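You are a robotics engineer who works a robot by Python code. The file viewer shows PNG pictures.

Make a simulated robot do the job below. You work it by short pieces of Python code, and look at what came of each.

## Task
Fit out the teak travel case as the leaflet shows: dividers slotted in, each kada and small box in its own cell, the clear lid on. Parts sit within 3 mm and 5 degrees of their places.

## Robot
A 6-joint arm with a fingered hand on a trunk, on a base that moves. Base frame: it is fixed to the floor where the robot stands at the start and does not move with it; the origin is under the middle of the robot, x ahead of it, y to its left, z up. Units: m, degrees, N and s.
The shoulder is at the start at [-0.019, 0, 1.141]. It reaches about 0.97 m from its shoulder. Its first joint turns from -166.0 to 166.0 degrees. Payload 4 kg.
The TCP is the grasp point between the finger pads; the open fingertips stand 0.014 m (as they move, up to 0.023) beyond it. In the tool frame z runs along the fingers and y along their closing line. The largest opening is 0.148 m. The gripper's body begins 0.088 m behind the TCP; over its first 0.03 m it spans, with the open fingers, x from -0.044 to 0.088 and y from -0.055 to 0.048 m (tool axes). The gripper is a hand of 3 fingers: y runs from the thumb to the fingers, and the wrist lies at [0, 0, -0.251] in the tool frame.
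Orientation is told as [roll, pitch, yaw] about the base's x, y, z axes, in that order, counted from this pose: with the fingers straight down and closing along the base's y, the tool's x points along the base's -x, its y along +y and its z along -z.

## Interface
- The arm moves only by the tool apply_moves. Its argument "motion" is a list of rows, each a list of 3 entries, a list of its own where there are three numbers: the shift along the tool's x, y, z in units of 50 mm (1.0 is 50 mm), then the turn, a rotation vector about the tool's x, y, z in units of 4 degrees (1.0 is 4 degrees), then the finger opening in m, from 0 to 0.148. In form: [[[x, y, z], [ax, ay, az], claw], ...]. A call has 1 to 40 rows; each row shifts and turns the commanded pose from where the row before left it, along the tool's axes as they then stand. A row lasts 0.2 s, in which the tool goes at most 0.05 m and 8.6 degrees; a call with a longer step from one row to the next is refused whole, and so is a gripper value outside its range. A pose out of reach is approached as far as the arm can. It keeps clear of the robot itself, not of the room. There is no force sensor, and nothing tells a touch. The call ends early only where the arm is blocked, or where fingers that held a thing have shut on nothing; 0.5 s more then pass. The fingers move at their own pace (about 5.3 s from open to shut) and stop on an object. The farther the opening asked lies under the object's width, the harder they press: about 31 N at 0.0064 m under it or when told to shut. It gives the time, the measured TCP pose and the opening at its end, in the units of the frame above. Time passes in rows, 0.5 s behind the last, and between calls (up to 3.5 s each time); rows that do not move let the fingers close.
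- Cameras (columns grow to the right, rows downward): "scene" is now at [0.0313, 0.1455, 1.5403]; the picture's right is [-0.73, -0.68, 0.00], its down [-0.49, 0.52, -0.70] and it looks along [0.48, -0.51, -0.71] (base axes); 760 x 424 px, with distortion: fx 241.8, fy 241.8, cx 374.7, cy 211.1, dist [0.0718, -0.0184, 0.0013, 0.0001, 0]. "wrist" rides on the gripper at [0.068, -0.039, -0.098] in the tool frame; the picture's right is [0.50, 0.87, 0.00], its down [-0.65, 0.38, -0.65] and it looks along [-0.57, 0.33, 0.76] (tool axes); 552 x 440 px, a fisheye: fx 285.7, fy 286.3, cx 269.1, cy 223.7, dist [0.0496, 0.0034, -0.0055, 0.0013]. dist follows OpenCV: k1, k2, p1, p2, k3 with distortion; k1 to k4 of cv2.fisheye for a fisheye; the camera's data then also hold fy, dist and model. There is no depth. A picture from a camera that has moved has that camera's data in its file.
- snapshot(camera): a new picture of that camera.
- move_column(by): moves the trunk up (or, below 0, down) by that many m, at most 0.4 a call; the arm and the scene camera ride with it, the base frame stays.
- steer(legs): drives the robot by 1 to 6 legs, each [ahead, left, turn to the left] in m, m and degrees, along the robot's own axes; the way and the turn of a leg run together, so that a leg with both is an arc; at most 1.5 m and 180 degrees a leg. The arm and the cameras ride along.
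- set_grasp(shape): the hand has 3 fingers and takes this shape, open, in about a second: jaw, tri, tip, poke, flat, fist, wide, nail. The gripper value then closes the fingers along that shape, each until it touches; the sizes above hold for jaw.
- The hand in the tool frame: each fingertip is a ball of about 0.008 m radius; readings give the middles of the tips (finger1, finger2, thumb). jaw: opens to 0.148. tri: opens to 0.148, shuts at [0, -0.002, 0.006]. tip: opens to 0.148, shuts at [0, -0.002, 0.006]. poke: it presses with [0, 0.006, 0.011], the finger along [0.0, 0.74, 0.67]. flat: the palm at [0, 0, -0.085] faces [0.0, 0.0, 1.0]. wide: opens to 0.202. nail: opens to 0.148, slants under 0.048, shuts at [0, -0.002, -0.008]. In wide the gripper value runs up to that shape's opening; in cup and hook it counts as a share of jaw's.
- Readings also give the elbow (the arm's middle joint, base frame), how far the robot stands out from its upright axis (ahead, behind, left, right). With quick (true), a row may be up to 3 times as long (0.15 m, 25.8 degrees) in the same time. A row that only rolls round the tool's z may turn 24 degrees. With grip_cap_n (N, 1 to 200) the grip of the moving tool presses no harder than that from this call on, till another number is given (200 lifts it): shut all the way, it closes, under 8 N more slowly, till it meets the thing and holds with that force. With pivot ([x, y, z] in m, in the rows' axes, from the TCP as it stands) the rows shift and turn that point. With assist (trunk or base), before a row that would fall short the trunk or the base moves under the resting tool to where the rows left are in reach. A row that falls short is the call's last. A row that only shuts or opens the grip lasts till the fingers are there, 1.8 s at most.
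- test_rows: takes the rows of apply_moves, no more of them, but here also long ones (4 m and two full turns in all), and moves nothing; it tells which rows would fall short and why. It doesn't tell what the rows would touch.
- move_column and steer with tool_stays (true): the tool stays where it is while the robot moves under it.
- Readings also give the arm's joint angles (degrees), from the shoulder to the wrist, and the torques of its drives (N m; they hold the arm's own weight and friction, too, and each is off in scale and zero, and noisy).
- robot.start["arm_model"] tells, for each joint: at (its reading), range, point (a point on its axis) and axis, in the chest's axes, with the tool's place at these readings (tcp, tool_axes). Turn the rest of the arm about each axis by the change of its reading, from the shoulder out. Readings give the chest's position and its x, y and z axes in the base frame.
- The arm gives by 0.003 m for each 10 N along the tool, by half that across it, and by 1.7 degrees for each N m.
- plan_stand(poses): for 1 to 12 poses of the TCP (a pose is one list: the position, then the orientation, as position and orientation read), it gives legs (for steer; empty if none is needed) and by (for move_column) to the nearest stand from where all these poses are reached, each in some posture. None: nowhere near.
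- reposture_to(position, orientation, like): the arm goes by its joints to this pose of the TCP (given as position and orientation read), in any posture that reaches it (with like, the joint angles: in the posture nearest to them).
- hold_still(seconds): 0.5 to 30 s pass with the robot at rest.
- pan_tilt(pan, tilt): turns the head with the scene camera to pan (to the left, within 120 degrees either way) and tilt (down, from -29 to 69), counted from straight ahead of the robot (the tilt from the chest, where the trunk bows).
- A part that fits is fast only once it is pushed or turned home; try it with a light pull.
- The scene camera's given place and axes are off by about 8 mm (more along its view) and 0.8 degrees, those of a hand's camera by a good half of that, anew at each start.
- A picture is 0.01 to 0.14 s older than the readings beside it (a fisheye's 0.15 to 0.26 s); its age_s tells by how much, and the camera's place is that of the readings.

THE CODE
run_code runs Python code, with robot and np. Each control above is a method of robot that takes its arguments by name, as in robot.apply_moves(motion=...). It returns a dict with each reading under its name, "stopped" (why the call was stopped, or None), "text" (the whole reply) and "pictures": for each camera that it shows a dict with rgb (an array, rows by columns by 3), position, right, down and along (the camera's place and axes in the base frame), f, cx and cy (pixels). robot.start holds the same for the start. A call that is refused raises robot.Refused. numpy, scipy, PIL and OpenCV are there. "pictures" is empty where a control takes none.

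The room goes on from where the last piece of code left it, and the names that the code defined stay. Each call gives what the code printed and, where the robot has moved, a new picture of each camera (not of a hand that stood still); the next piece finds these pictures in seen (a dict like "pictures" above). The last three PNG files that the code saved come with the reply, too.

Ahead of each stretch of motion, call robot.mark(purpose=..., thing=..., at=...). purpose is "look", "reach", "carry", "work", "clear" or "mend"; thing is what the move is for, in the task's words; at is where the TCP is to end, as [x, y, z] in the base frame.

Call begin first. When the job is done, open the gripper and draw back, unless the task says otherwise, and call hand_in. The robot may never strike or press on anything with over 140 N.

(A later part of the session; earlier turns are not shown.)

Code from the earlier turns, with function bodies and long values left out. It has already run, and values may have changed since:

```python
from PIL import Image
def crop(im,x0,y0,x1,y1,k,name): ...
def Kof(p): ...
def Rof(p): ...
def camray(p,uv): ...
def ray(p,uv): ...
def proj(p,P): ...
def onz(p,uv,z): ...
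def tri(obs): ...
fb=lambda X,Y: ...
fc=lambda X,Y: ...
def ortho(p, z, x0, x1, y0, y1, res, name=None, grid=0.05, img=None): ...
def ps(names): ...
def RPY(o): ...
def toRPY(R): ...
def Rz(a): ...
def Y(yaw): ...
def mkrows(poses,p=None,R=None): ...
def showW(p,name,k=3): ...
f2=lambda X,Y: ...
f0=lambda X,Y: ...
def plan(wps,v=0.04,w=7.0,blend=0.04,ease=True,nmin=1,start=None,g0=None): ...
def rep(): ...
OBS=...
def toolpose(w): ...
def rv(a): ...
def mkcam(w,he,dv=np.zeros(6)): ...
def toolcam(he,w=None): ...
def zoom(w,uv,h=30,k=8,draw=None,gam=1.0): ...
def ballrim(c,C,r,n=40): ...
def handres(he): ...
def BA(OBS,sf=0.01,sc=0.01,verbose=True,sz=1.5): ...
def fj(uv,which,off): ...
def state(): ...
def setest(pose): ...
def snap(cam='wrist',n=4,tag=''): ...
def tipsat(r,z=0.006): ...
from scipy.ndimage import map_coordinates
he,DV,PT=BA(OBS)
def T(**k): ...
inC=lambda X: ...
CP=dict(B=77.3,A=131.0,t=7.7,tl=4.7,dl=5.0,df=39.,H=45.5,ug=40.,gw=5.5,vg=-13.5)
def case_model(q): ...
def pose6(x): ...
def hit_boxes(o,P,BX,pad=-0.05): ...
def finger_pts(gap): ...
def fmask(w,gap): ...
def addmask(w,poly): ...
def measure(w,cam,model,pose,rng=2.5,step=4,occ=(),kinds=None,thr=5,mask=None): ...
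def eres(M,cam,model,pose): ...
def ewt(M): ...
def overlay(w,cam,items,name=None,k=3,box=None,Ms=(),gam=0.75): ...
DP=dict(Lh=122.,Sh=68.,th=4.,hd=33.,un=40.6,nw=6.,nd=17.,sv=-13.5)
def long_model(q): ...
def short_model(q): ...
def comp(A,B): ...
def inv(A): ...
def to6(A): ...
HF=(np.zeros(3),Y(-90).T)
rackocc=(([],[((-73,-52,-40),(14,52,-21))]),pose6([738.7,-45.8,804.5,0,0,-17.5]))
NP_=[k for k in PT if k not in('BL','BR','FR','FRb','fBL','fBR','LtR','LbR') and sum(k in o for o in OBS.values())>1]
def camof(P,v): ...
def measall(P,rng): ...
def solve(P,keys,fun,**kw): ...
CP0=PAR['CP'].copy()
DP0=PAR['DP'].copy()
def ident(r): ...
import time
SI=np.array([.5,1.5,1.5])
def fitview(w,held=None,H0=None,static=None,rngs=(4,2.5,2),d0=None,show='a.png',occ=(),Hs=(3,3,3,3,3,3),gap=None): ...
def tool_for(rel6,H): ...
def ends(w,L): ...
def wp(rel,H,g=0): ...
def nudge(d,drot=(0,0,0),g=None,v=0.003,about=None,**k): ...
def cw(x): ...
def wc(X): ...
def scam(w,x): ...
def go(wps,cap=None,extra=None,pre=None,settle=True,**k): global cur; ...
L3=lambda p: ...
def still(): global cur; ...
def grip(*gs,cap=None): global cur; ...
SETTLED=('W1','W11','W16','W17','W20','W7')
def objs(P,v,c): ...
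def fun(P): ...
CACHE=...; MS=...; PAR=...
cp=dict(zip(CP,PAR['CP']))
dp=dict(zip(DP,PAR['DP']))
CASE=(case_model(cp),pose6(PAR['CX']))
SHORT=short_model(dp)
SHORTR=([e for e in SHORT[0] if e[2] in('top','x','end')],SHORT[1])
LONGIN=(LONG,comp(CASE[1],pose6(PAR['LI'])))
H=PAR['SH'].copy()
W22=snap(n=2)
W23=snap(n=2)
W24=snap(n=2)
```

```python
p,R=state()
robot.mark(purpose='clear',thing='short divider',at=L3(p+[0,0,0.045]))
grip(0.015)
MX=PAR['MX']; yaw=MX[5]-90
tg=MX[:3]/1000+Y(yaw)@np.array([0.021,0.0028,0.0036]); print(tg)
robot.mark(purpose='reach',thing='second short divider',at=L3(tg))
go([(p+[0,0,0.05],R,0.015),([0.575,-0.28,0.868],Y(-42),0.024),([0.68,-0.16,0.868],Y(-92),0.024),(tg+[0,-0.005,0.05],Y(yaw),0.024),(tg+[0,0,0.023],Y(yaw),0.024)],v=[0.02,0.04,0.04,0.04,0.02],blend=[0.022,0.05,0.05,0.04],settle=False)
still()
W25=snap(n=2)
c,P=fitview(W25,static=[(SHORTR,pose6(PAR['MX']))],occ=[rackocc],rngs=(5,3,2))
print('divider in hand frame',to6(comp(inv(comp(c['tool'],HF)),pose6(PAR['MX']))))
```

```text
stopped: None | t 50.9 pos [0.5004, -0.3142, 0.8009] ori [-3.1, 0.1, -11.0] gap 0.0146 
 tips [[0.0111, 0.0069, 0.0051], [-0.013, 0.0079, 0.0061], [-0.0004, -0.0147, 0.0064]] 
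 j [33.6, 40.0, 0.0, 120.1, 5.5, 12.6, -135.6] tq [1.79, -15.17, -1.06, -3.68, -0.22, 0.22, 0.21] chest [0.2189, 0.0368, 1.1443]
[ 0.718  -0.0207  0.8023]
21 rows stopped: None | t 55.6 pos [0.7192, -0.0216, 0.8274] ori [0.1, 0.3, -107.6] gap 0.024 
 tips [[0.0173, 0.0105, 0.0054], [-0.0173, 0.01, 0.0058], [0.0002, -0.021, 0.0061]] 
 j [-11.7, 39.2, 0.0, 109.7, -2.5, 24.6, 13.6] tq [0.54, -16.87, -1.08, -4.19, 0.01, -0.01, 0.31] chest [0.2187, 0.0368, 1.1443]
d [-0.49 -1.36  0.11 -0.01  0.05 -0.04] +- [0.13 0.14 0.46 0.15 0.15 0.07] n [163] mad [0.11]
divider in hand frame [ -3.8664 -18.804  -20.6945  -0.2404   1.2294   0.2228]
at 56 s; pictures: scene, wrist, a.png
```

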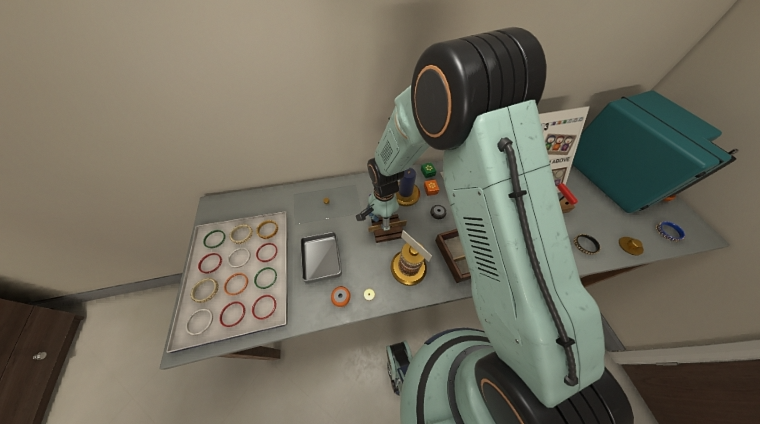

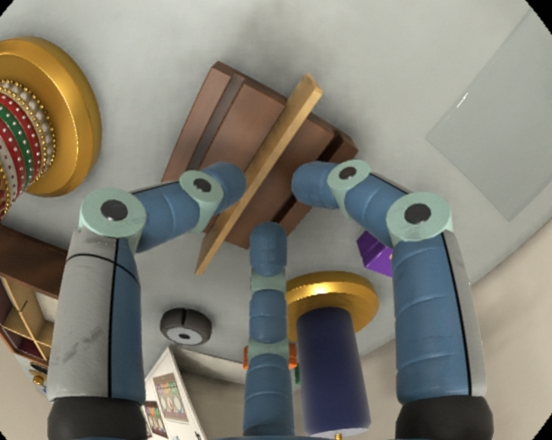

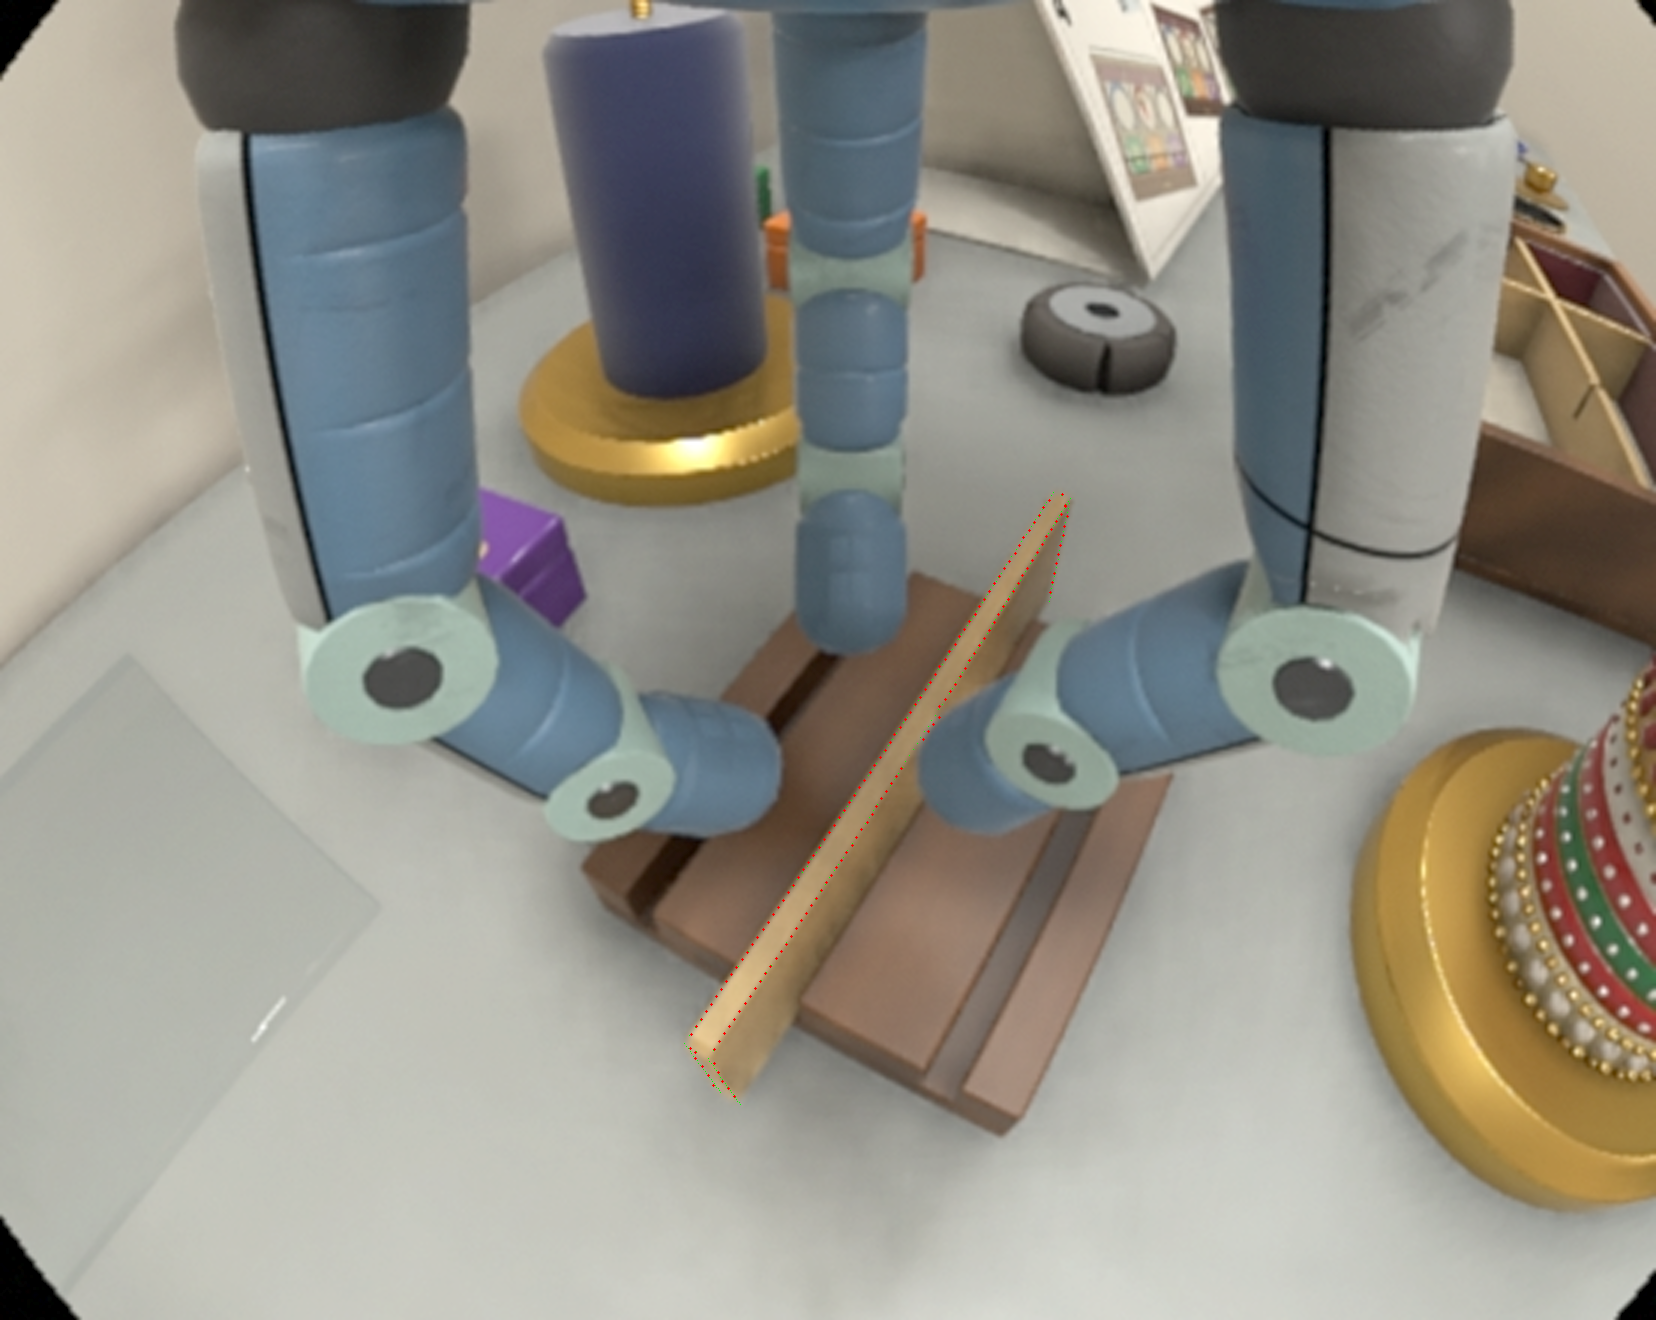

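```python
setest(c['tool'])
go([(tg,Y(yaw),0.024)],v=0.008,settle=False); grip(0,0)
W26=snap(n=2)
c,P=fitview(W26,SHORTR,[-2.8,-21,3.6,0,0,0],static=[],occ=[rackocc],rngs=(6,4,2),Hs=(3,)*6)
```

```text
6 rows stopped: None | t 57.8 pos [0.7182, -0.0174, 0.8031] ori [0.3, -0.3, -107.5] gap 0.024 
 tips [[0.0173, 0.0105, 0.0054], [-0.0173, 0.01, 0.0058], [0.0002, -0.021, 0.0061]] 
 j [-12.4, 42.3, 0.0, 109.2, -4.7, 21.8, 16.4] tq [0.66, -17.39, -1.46, -4.72, -0.09, 0.09, 0.21] chest [0.2188, 0.0368, 1.1443]
stopped: None | t 59.4 pos [0.7179, -0.0178, 0.8033] ori [0.3, -0.2, -107.5] gap 0.0045 
 tips [[0.0046, 0.004, 0.0055], [-0.0061, 0.0041, 0.0047], [-0.0001, -0.0114, 0.007]] 
 j [-12.3, 42.2, 0.0, 109.2, -4.7, 21.8, 16.3] tq [0.1, -16.95, -0.62, -4.26, -0.23, -0.01, 0.3] chest [0.2188, 0.0368, 1.1443]
d [ 0. -0.  0. -0.  0.  0.] +- [0.   0.71 0.   0.15 0.15 0.5 ] n [130] mad [0.09]
H [ -3.68 -21.     4.31  -0.26  -1.93  -0.38] +- [0.27 0.18 0.76 0.58 0.54 0.2 ]
held in case [166.28 276.86  -5.47  -0.5   -2.18  -6.46]
at 59 s; pictures: scene, wrist, a.png
```

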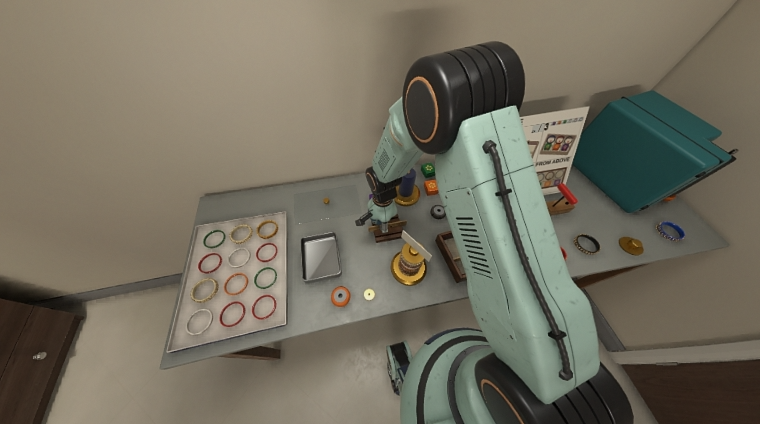

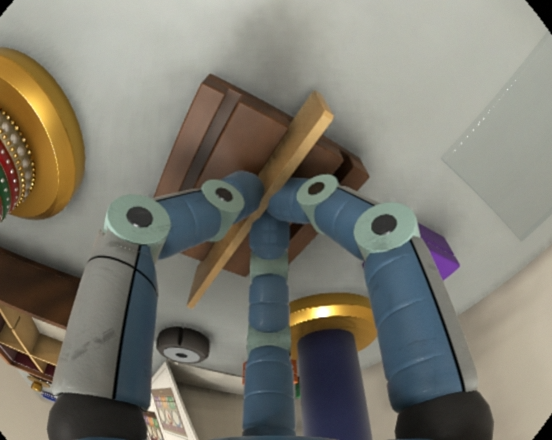

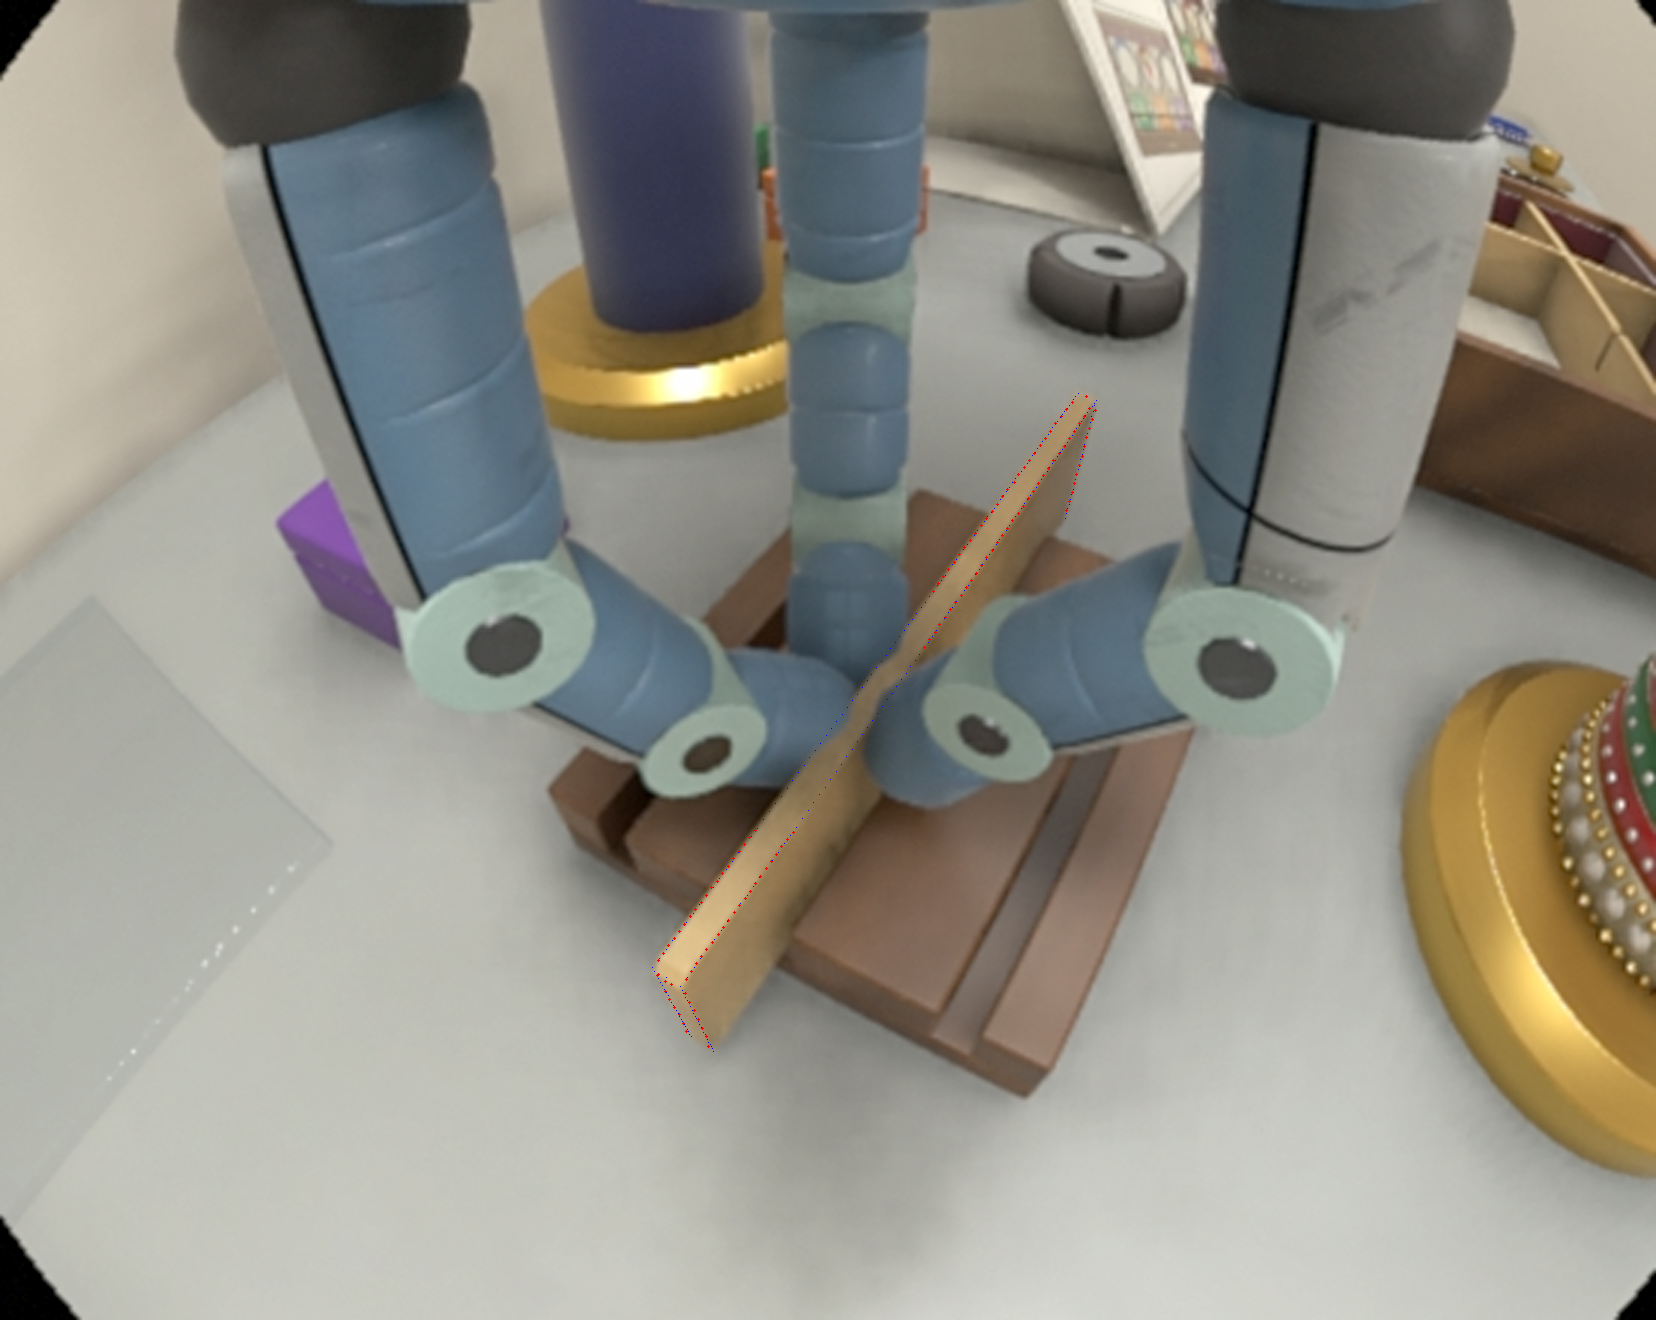

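```python
H=P['H'].copy(); p,R=state()
SHR=(SHORTR,comp(CASE[1],pose6([-0.3,-cp['ug'],dp['hd']-cp['df'],0,0,-90])))
pt,Rt=tool_for([0,cp['ug'],dp['hd']+7,0,0,-90],H); print(pt,toRPY(Rt))
robot.mark(purpose='carry',thing='second short divider',at=L3([pt[0],pt[1],0.802]))
go([(p+[0,0,0.05],R,0),([0.685,-0.14,0.872],Y(-125),0),([0.595,-0.228,0.875],Y(-168),0),(pt+[0,0,0.018],Rt,0),(pt,Rt,0)],v=[0.015,0.035,0.035,0.03,0.012],blend=[0.022,0.05,0.05,0.03],settle=False)
still()
W27=snap(n=2); c,P=fitview(W27,SHORT,H,static=[CASE,LONGIN],occ=[SHR],rngs=(6,4,2.5,2)); ends(W27,dp['Sh'])
```

```text
[ 0.5175 -0.2437  0.8489] [ -1.9045   0.3002 168.8849]
20 rows stopped: None | t 63.7 pos [0.5191, -0.2456, 0.8494] ori [-1.8, 0.2, 169.1] gap 0.0045 
 tips [[0.0046, 0.004, 0.0055], [-0.0061, 0.0041, 0.0047], [-0.0001, -0.0114, 0.007]] 
 j [28.0, 30.7, 0.0, 126.9, 15.4, 17.9, 40.4] tq [1.52, -14.26, -0.78, -3.84, -0.1, -0.02, 0.31] chest [0.2188, 0.0367, 1.1443]
d [ 0.41  0.76 -1.22 -0.24  0.15 -0.08] +- [0.04 0.09 0.08 0.04 0.05 0.02] n [860, 66, 162] mad [0.25, 0.35, 0.21]
H [ -2.64 -20.49   1.63  -2.93  -1.76  -1.86] +- [0.21 0.11 0.55 0.4  0.17 0.13]
held in case [  3.4   38.9   35.48  -2.77  -0.36 -91.41]
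bottom ends [array([69.54, 37.04, -0.49]), array([-65.91,  40.42,   6.06])]
at 64 s; pictures: scene, wrist, a.png
```

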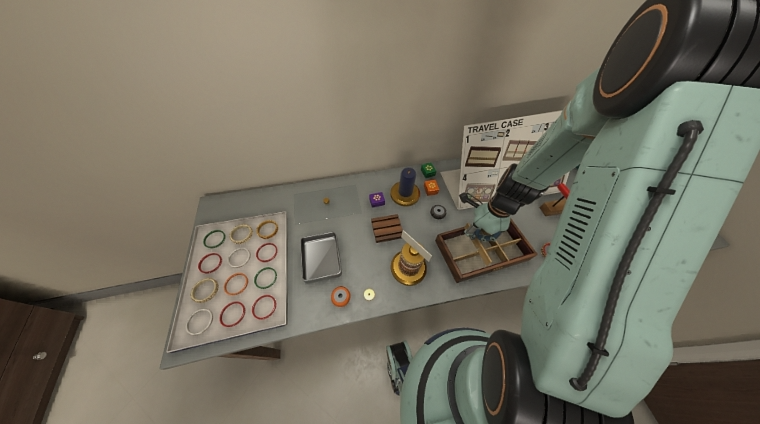

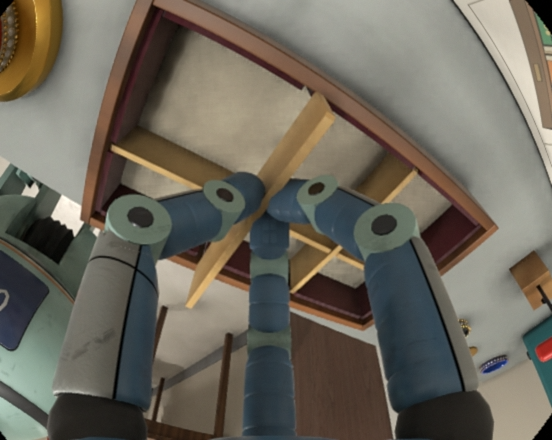

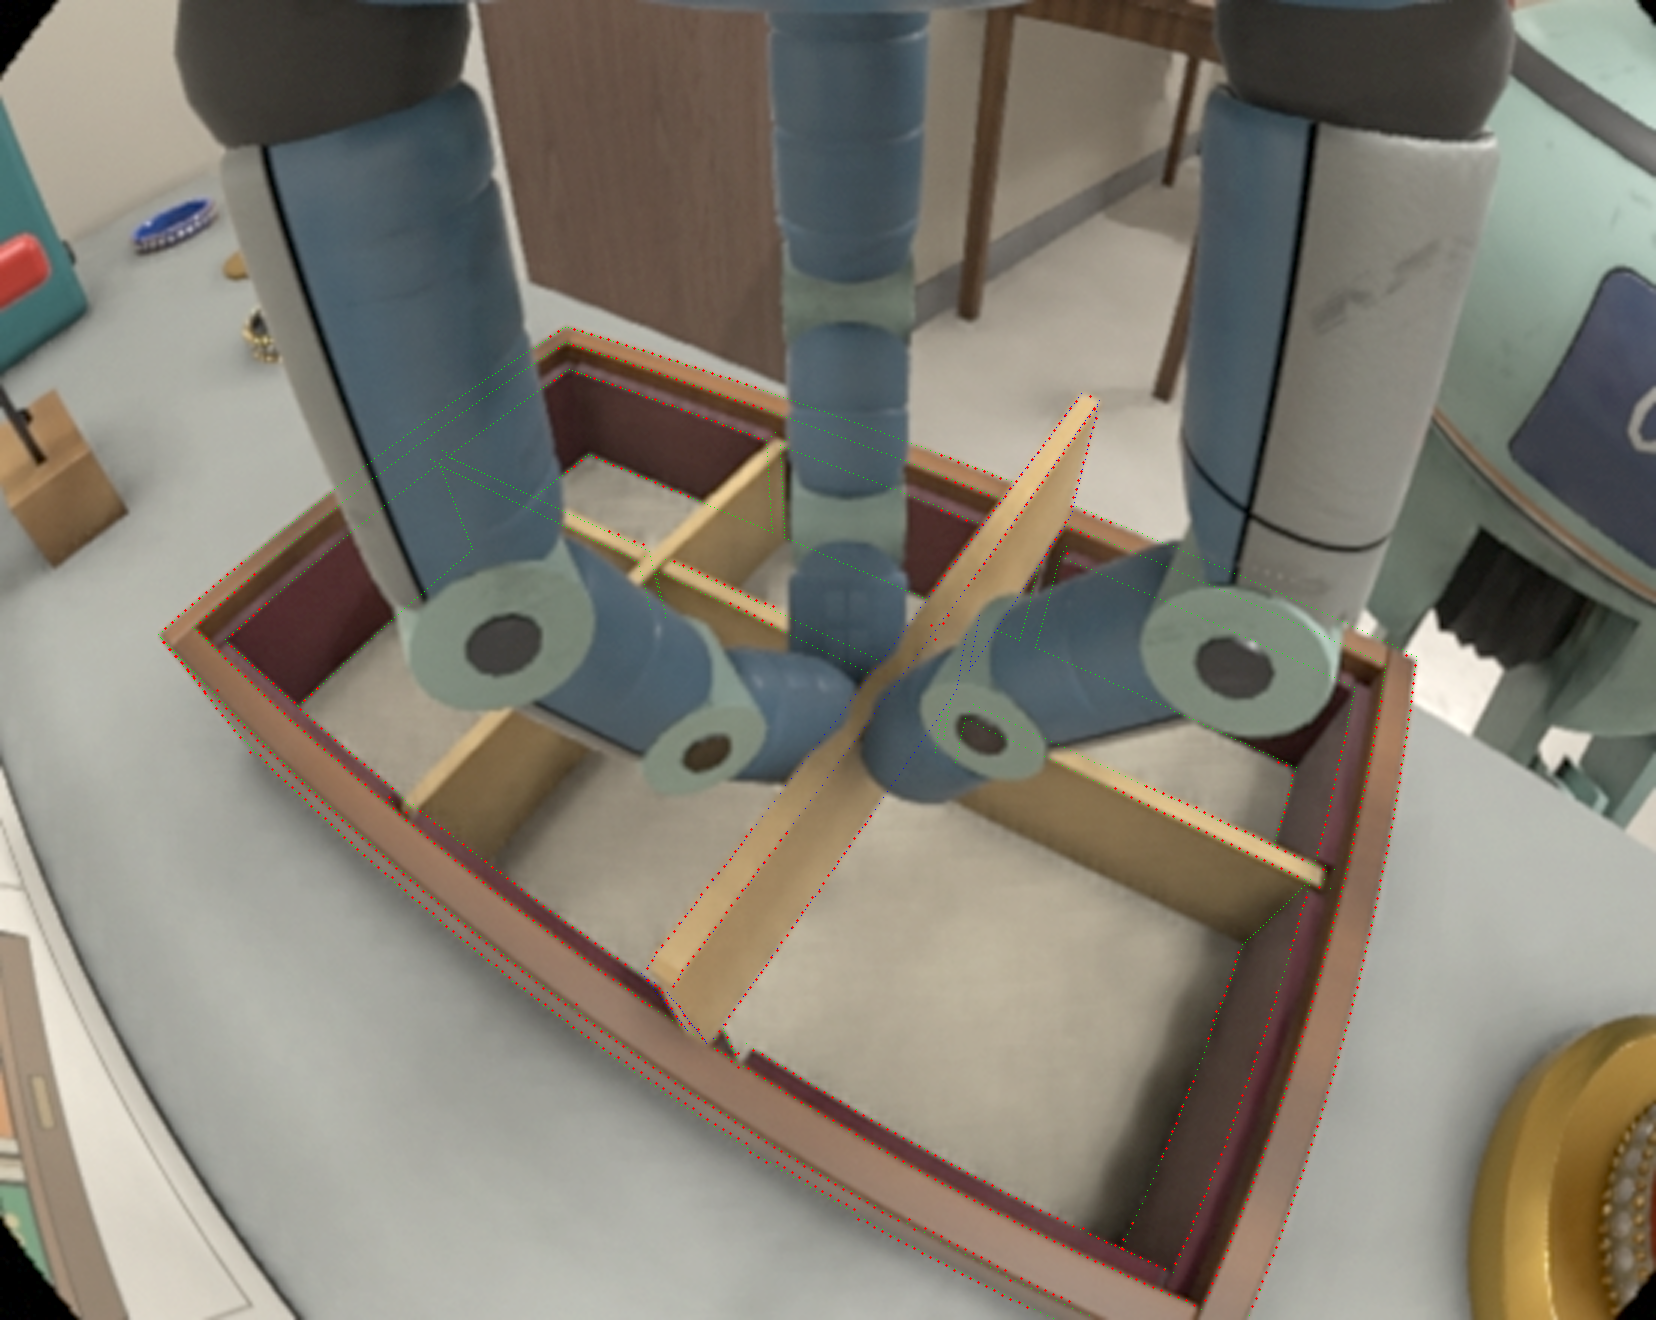

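```python
CASE2=(([e for e in CASE[0][0] if e[2]!='bot'],CASE[0][1]),CASE[1])
for H0_ in ([-3.1,-21,3.5,-0.2,-1.5,-0.8],[-3.3,-21,3.5,0,-2.5,-1.0]):
    c,P=fitview(W27,SHORT,H0_,static=[CASE2,LONGIN,SHR],rngs=(2.5,2,1.5),d0=W27['P']['d'],Hs=(1,1,1,.7,2,1),show=None); ends(W27,dp['Sh'])
held=(SHORT,comp(comp(c['tool'],HF),pose6(P['H'])))
it=[(*CASE2,(0,255,0)),(*LONGIN,(0,255,0)),(*SHR,(0,255,0)),(*held,(0,0,255))]
M=measure(W27,c,*held,2,step=3)
a=overlay(W27,c,it,None,9,(200,255,300,370),Ms=[M]); b=overlay(W27,c,it,None,9,(290,115,390,230),Ms=[M])
Image.fromarray(np.hstack([a,b])).save('a.png')
Image.fromarray(np.vstack([np.hstack([zoom(w,fc(690,1000),28,9),zoom(w,fc(1070,460),28,9),zoom(w,fc(860,710),28,9)]) for w in (W26,W27)])).save('b.png')
```

```text
d [ 0.36  0.62 -1.08 -0.21  0.12 -0.08] +- [0.04 0.09 0.08 0.04 0.04 0.02] n [751, 66, 42, 154] mad [0.24, 0.52, 0.55, 0.14]
H [ -3.51 -20.85   3.93  -0.79  -2.18  -1.25] +- [0.15 0.09 0.39 0.24 0.15 0.08]
held in case [  3.    39.56  37.93  -0.6   -0.74 -90.8 ]
bottom ends [array([70.47, 38.19,  4.49]), array([-65.16,  40.1 ,   5.91])]
d [ 0.36  0.62 -1.08 -0.21  0.12 -0.08] +- [0.04 0.09 0.08 0.04 0.04 0.02] n [750, 66, 42, 154] mad [0.24, 0.52, 0.56, 0.15]
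H [ -3.53 -20.85   3.96  -0.76  -2.19  -1.25] +- [0.15 0.09 0.39 0.24 0.15 0.08]
held in case [  3.    39.58  37.97  -0.57  -0.75 -90.79]
bottom ends [array([70.49, 38.21,  4.56]), array([-65.14,  40.1 ,   5.91])]
at 64 s; pictures: a.png, b.png
```

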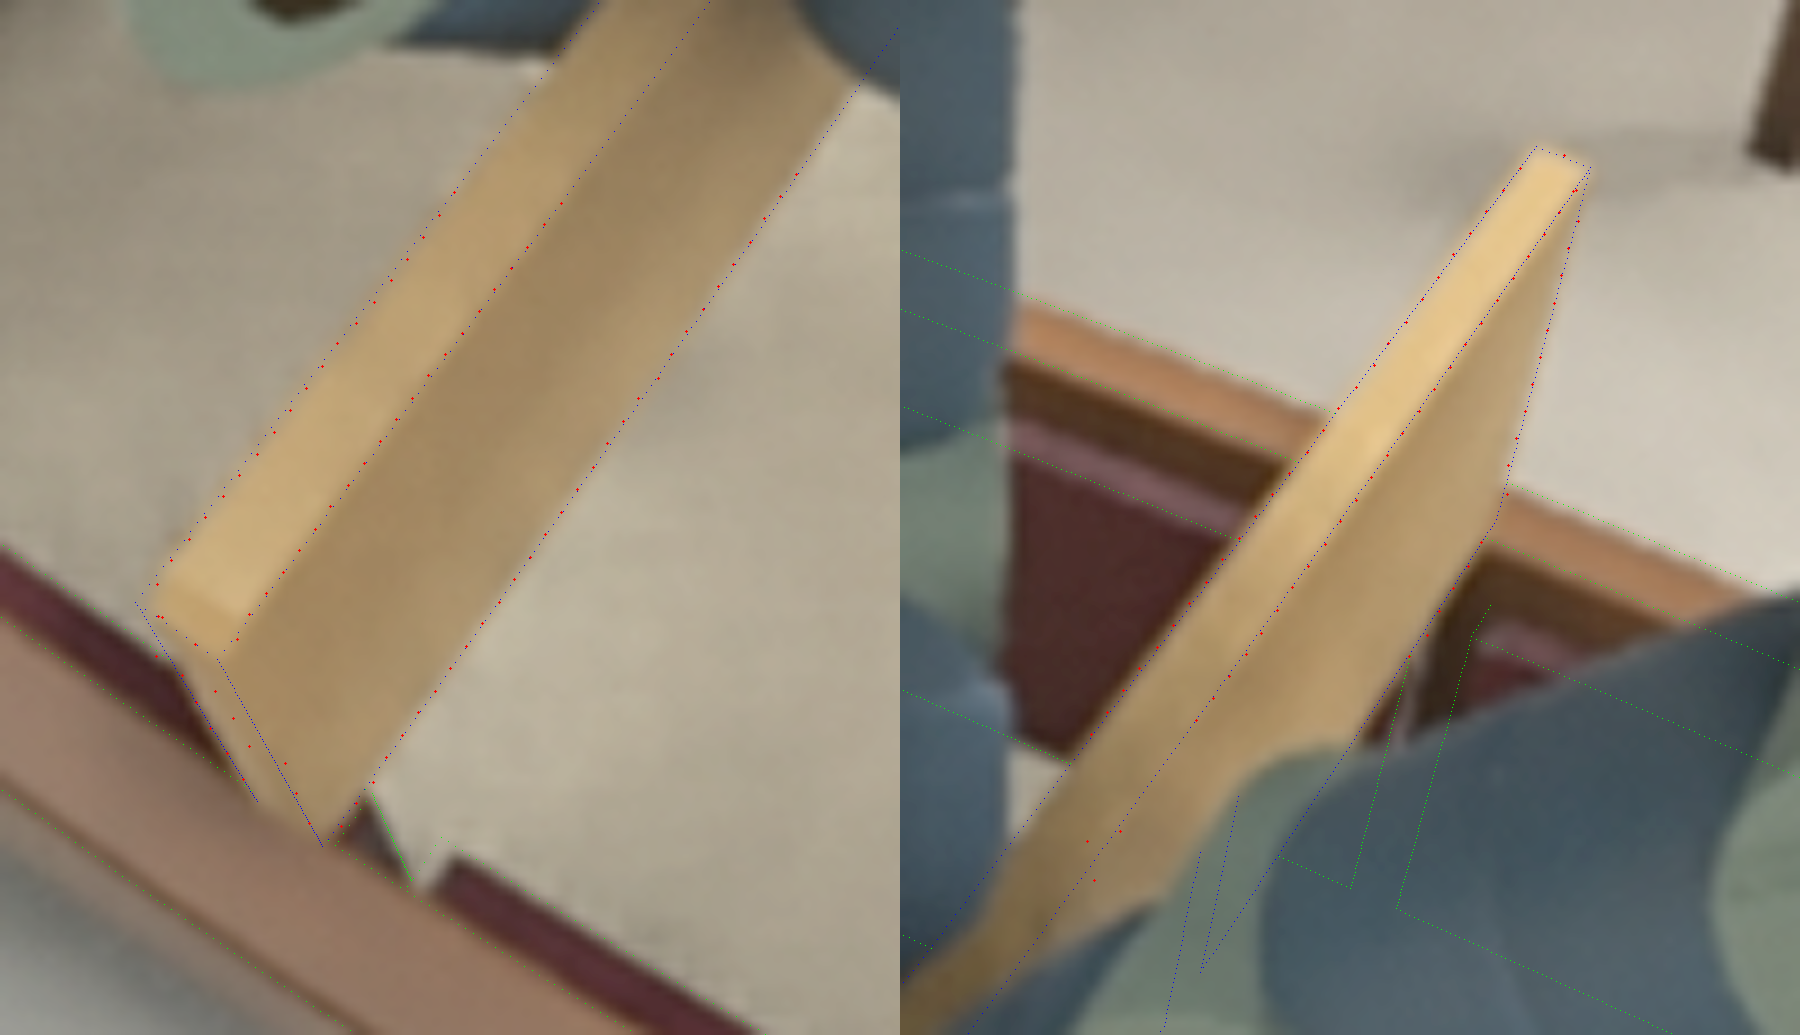

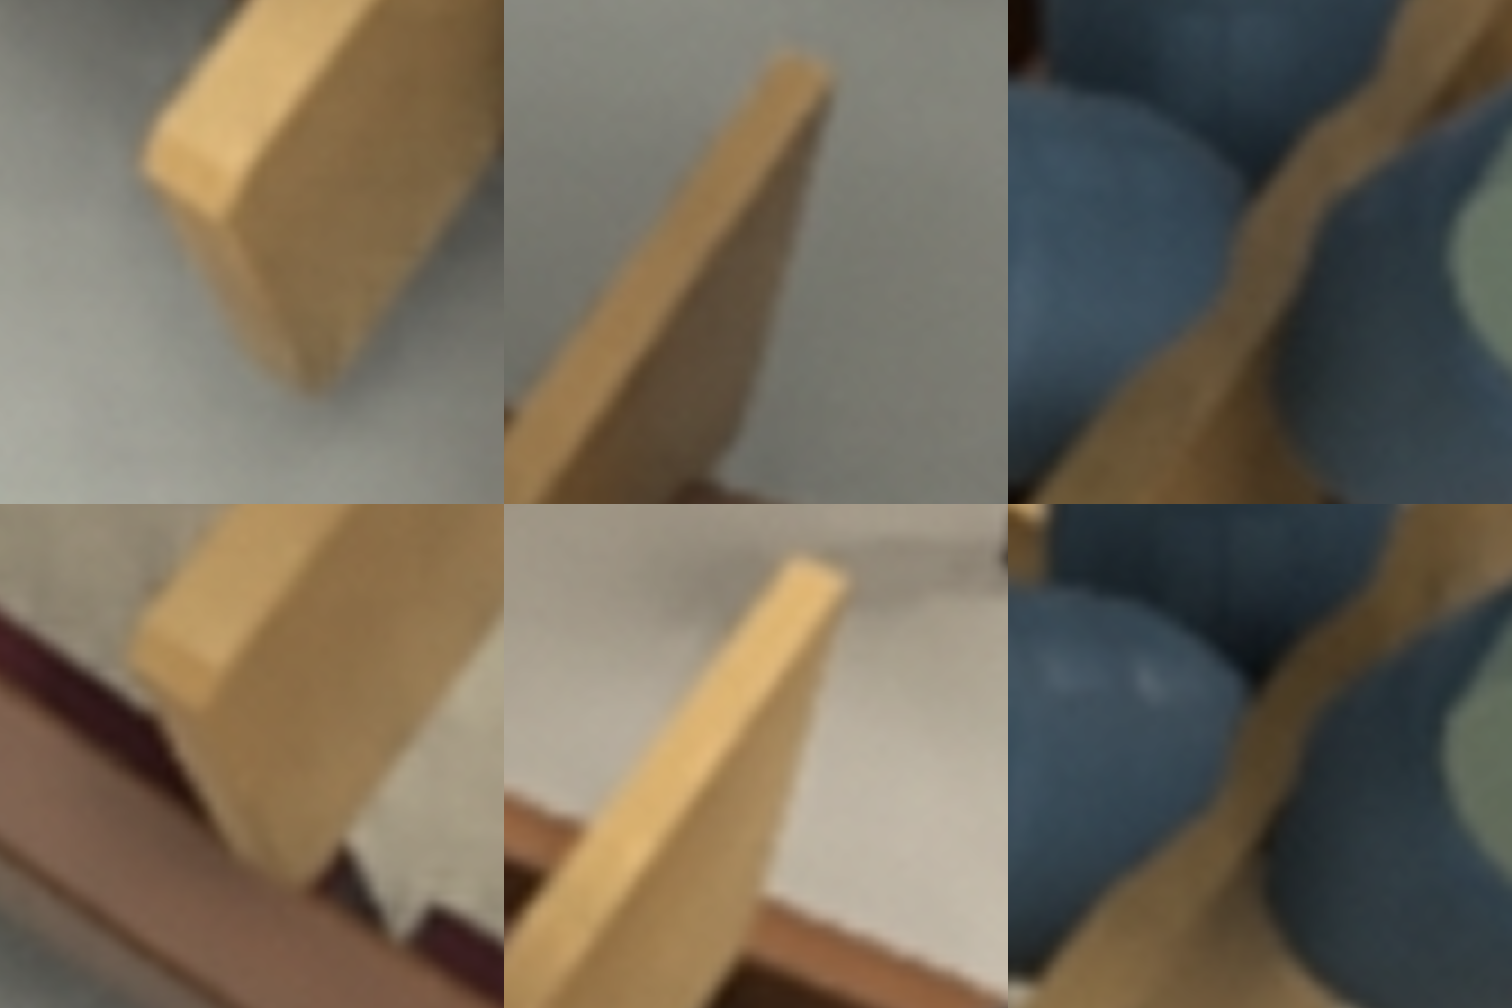

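```python
OBS['W27']={}; VIEWS=list(OBS); PAR['dW27']=W27['P']['d'].copy(); PAR['SH2']=W27['P']['H'].copy(); SETTLED=SETTLED+('W27',)
PAR['LI2']=PAR['LI'].copy(); PAR['SR']=np.array([-0.3,-cp['ug'],dp['hd']-cp['df'],0,0,-90]); PAR['bias']=np.zeros(1); PAR['bev']=np.array([0.3])
objs0=objs
def objs(P,v,c):
    o=objs0(P,v,c)
    if v=='W27':
        dp=dict(zip(DP,P['DP'])); dp['sv']=P['CP'][9]; sm=short_model(dp)
        o['held']=(sm,comp(comp(c['tool'],HF),pose6(P['SH2']))); o['lin']=(long_model(dp),comp(pose6(P['CX']),pose6(P['LI2']))); o['mid']=(sm,comp(pose6(P['CX']),pose6(P['SR'])))
    return o
measure0=measure
def measure(w,cam,model,pose,*a,**k):
    M=measure0(w,cam,model,pose,*a,**k)
    g=w['fimg'].mean(2); A=M[:,2:4]+1.5*M[:,4:6]; B=M[:,2:4]-1.5*M[:,4:6]
    a_=map_coordinates(g,[A[:,1],A[:,0]],order=1); b_=map_coordinates(g,[B[:,1],B[:,0]],order=1)
    # rounded outer rim edges: the outline lies a little inside the sharp model's
    E=model[0]; bv=np.zeros(len(M))
    for j,m in enumerate(M):
        e=E[int(m[0])]
        if e[2] in('out','in'):
            X=np.array(e[0])+m[1]*(np.array(e[1])-np.array(e[0])); ax=0 if e[0][0]==e[1][0] else 1
            n=np.zeros(3); n[ax]=np.sign(X[ax])*(1 if e[2]=='out' else -1)
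            o=(cam['position']-pose[0])@pose[1]*1000-X; th=np.arctan2(-(o@n),o[2])
            if th>0:
                q=n*np.cos(th)+np.array([0,0,1.])*np.sin(th); dX=-q*(np.cos(th)+np.sin(th)-1)
            else: dX=-(n+[0,0,1.])*0.29
            u=proj(cam,np.array([X,X+dX])/1000@pose[1].T+pose[0]); bv[j]=(u[1]-u[0])@m[4:6]
    return np.c_[M,(a_-b_)/(a_+b_+10),bv]
eres0=eres; BIAS=[0.,0.]
def eres(M,c,m,po,b=None):
    b=BIAS if b is None else b
    return eres0(M,c,m,po)-b[0]*M[:,7]+b[1]*M[:,8]
def fun(P):
    hh=np.r_[P['he'],P['intr']]; cp=dict(zip(CP,P['CP'])); dp=dict(zip(DP,P['DP'])); li=np.array([cp['vg'],0,dp['hd']-cp['df'],0,0,0])
    r=[P['he']/np.array([4,4,1,.45,.45,.45]),P['intr']/SI,handres(hh),(P['CP']-CP0)/2,(P['DP']-DP0)/2,P['CX'][3:5]/0.1,P['LX'][3:5]/[.15,2],P['MX'][3:5]/[.15,2],P['FX'][3:5]/[.15,2],[(P['LX'][2]-P['MX'][2])/.2,(P['LX'][2]-P['FX'][2])/.2],
       [(dp['un']-cp['ug'])/.05,((cp['A']-dp['Lh'])-(cp['B']-dp['Sh']))/.15],(P['LI']-li)/[.5,.6,.3,.1,1,.2],(P['LI2']-li)/[.5,.6,.3,.1,1,.2],(P['SR']-[0,-cp['ug'],li[2],0,0,-90])/[.6,.5,.3,.1,1,.3],P['bias']/2,P['bev']/2]
    for v in VIEWS: r.append(P['d'+v]/(np.array([.5,.5,.5,.1,.1,.1]) if v in SETTLED else np.array([3,3,2,.15,.15,.6])))
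    r=[ident(np.concatenate(r))]
    X=P['pts'].reshape(-1,3)/1000
    for v in VIEWS:
        key=(v,)+tuple(np.concatenate([P[k] for k in P if not (k[0]=='d' and k!='d'+v) and k!='pts']))
        if key not in CACHE:
            if len(CACHE)>3000: CACHE.clear()
            c=camof(P,v); CACHE[key]=(c,[eres(MS[v,n],c,m,po,(P['bias'][0],P['bev'][0]))*ewt(MS[v,n]) for n,(m,po) in objs(P,v,c).items() if len(MS[v,n])])
        c,e=CACHE[key]; r+=e; ks=[k for k in OBS[v] if k in NP_]
        if ks: r.append(((proj(c,X[[NP_.index(k) for k in ks]])-np.array([fc(*OBS[v][k]) for k in ks]))/0.5).ravel())
    return np.concatenate(r)
t0=time.time()
for rng in (2,1.5):
    CACHE={}; MS=measall(PAR,rng); PAR,SD,cost=solve(PAR,list(PAR),fun); print(cost,time.time()-t0)
for k in PAR:
    if k!='pts': print(k,PAR[k].round(2),'+-',SD[k].round(2) if k[0]!='d' else '')
c=camof(PAR,'W27'); O=objs(PAR,'W27',c); print(to6(comp(inv(O['case'][1]),O['held'][1])))
BIAS[:]=[PAR['bias'][0],PAR['bev'][0]]
for v in ('W13','W20','W27'):
    cc=camof(PAR,v); print(v,{n:round(float(np.median(np.abs(eres(MS[v,n],cc,m,po)))),2) for n,(m,po) in objs(PAR,v,cc).items()})
```

```text
580.3440397023955 43.057788133621216
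489.2275497117996 83.76778364181519
he [-4.07  1.56 -0.14  0.01  0.41 -0.3 ] +- [0.34 0.27 1.   0.08 0.09 0.07]
intr [-0.07 -0.69  0.45] +- [0.08 0.39 0.41]
CX [ 489.52 -275.79  813.65   -0.03   -0.03  -11.45] +- [0.28 0.29 1.06 0.04 0.05 0.07]
CP [ 77.23 131.05   7.68   4.34   6.55  40.95  47.84  40.34   4.8  -13.6 ] +- [0.12 0.19 0.08 0.05 0.07 0.11 0.13 0.07 0.07 0.08]
DP [121.93  67.8    3.94  32.94  40.32   5.16  16.98 -13.5 ] +- [0.24 0.14 0.02 0.24 0.07 0.06 2.   1.99]
LX [738.31 -48.14 805.54  -0.11   0.49 -17.46] +- [0.45 0.49 1.08 0.09 0.19 0.09]
MX [708.83 -39.76 805.72   0.05   1.37 -17.43] +- [0.43 0.48 1.09 0.13 0.56 0.1 ]
FX [679.89 -30.02 805.62   0.05  -0.19 162.59] +- [0.42 0.53 1.08 0.13 0.5  0.09]
LH [-2.66 -1.14  4.2  -1.   -1.71 -0.43] +- [0.23 0.31 1.06 0.16 0.14 0.09]
dW0 [ 0.49  0.39  0.26  0.   -0.01  0.13] +- 
dW1 [-0.45 -0.18 -0.17  0.06  0.04  0.01] +- 
dW2 [-1.71 -1.12  1.04  0.03  0.03 -0.05] +- 
dW3 [-2.46 -1.94  0.74 -0.12  0.1   0.02] +- 
dW4 [-1.31 -0.53 -0.3  -0.05 -0.09  0.01] +- 
dW5 [-0.75 -1.01  0.22  0.04 -0.06  0.71] +- 
dW6 [-0.6   0.2   0.47 -0.13  0.02  0.02] +- 
dW7 [-0.24 -0.54  0.36 -0.02  0.08  0.03] +- 
dW8 [ 0.22 -0.99 -2.52 -0.07  0.    0.04] +- 
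dW9 [ 2.63 -1.54 -0.07  0.07 -0.06 -0.09] +- 
dW20 [ 0.39  0.42 -0.45  0.    0.07 -0.05] +- 
dW16 [ 0.09  0.07 -0.09 -0.02  0.04  0.04] +- 
dW17 [ 0.01  0.34  0.38 -0.03 -0.02  0.  ] +- 
dW11 [ 0.24  0.06  0.43  0.01 -0.01  0.06] +- 
dW13 [0.72 0.76 1.51 0.07 0.02 0.04] +- 
dW15 [-0.1  -0.28 -3.44 -0.06 -0.14  0.03] +- 
LI [-13.7    0.28  -8.17  -0.02   1.05  -0.01] +- [0.06 0.09 0.19 0.09 0.68 0.03]
SH [ -3.17  19.07   4.06  -0.14   3.06 179.71] +- [0.26 0.35 1.08 0.41 0.18 0.13]
dW27 [ 0.05  0.   -0.32  0.04 -0.01 -0.06] +- 
SH2 [ -3.65 -20.73   3.87  -0.86  -2.24  -1.23] +- [0.26 0.33 1.11 0.28 0.19 0.12]
LI2 [-14.45  -0.56  -7.84  -0.01   0.06   0.01] +- [0.29 0.32 0.4  0.09 0.92 0.09]
SR [ -0.   -40.46  -7.97   0.01  -0.2  -90.08] +- [0.6  0.29 0.35 0.1  0.98 0.13]
bias [0.46] +- [0.06]
bev [0.34] +- [0.17]
[  3.0018  39.0543  38.4738  -0.5996  -0.5204 -90.8119]
W13 {'case': 0.09, 'held': 0.1}
W20 {'case': 0.1, 'lin': 0.09, 'held': 0.12}
W27 {'case': 0.18, 'held': 0.1, 'lin': 0.07, 'mid': 0.07}
at 64 s; pictures: none, as the robot has not moved
```

```python
he=np.r_[PAR['he'],PAR['intr']]; cp=dict(zip(CP,PAR['CP'])); dp=dict(zip(DP,PAR['DP'])); dp['sv']=cp['vg']
CASE=(case_model(cp),pose6(PAR['CX'])); CASE=(([e for e in CASE[0][0] if e[2]!='bot'],CASE[0][1]),CASE[1]); LONG=long_model(dp); SHORT=short_model(dp); SHORTR=([e for e in SHORT[0] if e[2] in('top','x','end')],SHORT[1])
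LONGIN=(LONG,comp(CASE[1],pose6(PAR['LI2']))); SHR=(SHORTR,comp(CASE[1],pose6(PAR['SR']))); PT.update({k:x/1000 for k,x in zip(NP_,PAR['pts'].reshape(-1,3))})
setest(c['tool']); H=PAR['SH2'].copy()
go([wp([-0.2,40.2,dp['hd']+2.5,0,0,-90],H),wp([-0.2,40.2,dp['hd']-2.5,0,0,-90],H)],v=0.003,blend=0,settle=False)
still()
W28=snap(n=2); c,P=fitview(W28,SHORT,H,static=[CASE,LONGIN,SHR],Hs=(.5,)*6,rngs=(3,2,1.5)); ends(W28,dp['Sh'])
```

```text
6 rows stopped: None | t 65.6 pos [0.5164, -0.244, 0.8407] ori [-2.3, 1.1, 169.9] gap 0.0045 
 tips [[0.0046, 0.004, 0.0055], [-0.0061, 0.0041, 0.0047], [-0.0001, -0.0114, 0.007]] 
 j [28.7, 31.7, 0.0, 127.5, 20.5, 16.6, 33.8] tq [0.98, -14.0, -0.78, -4.03, -0.13, 0.02, 0.28] chest [0.2188, 0.0367, 1.1443]
d [ 0.44  0.32  0.3   0.04 -0.01 -0.06] +- [0.04 0.07 0.06 0.04 0.04 0.02] n [794, 86, 42, 158] mad [0.15, 0.07, 0.09, 0.11]
H [ -3.64 -20.76   3.81  -0.91  -2.22  -1.26] +- [0.12 0.09 0.3  0.21 0.14 0.07]
held in case [ -0.23  39.79  30.28   0.11   0.2  -89.97]
bottom ends [array([67.64, 39.94, -2.53]), array([-67.97,  39.87,  -2.8 ])]
at 66 s; pictures: scene, wrist, a.png
```

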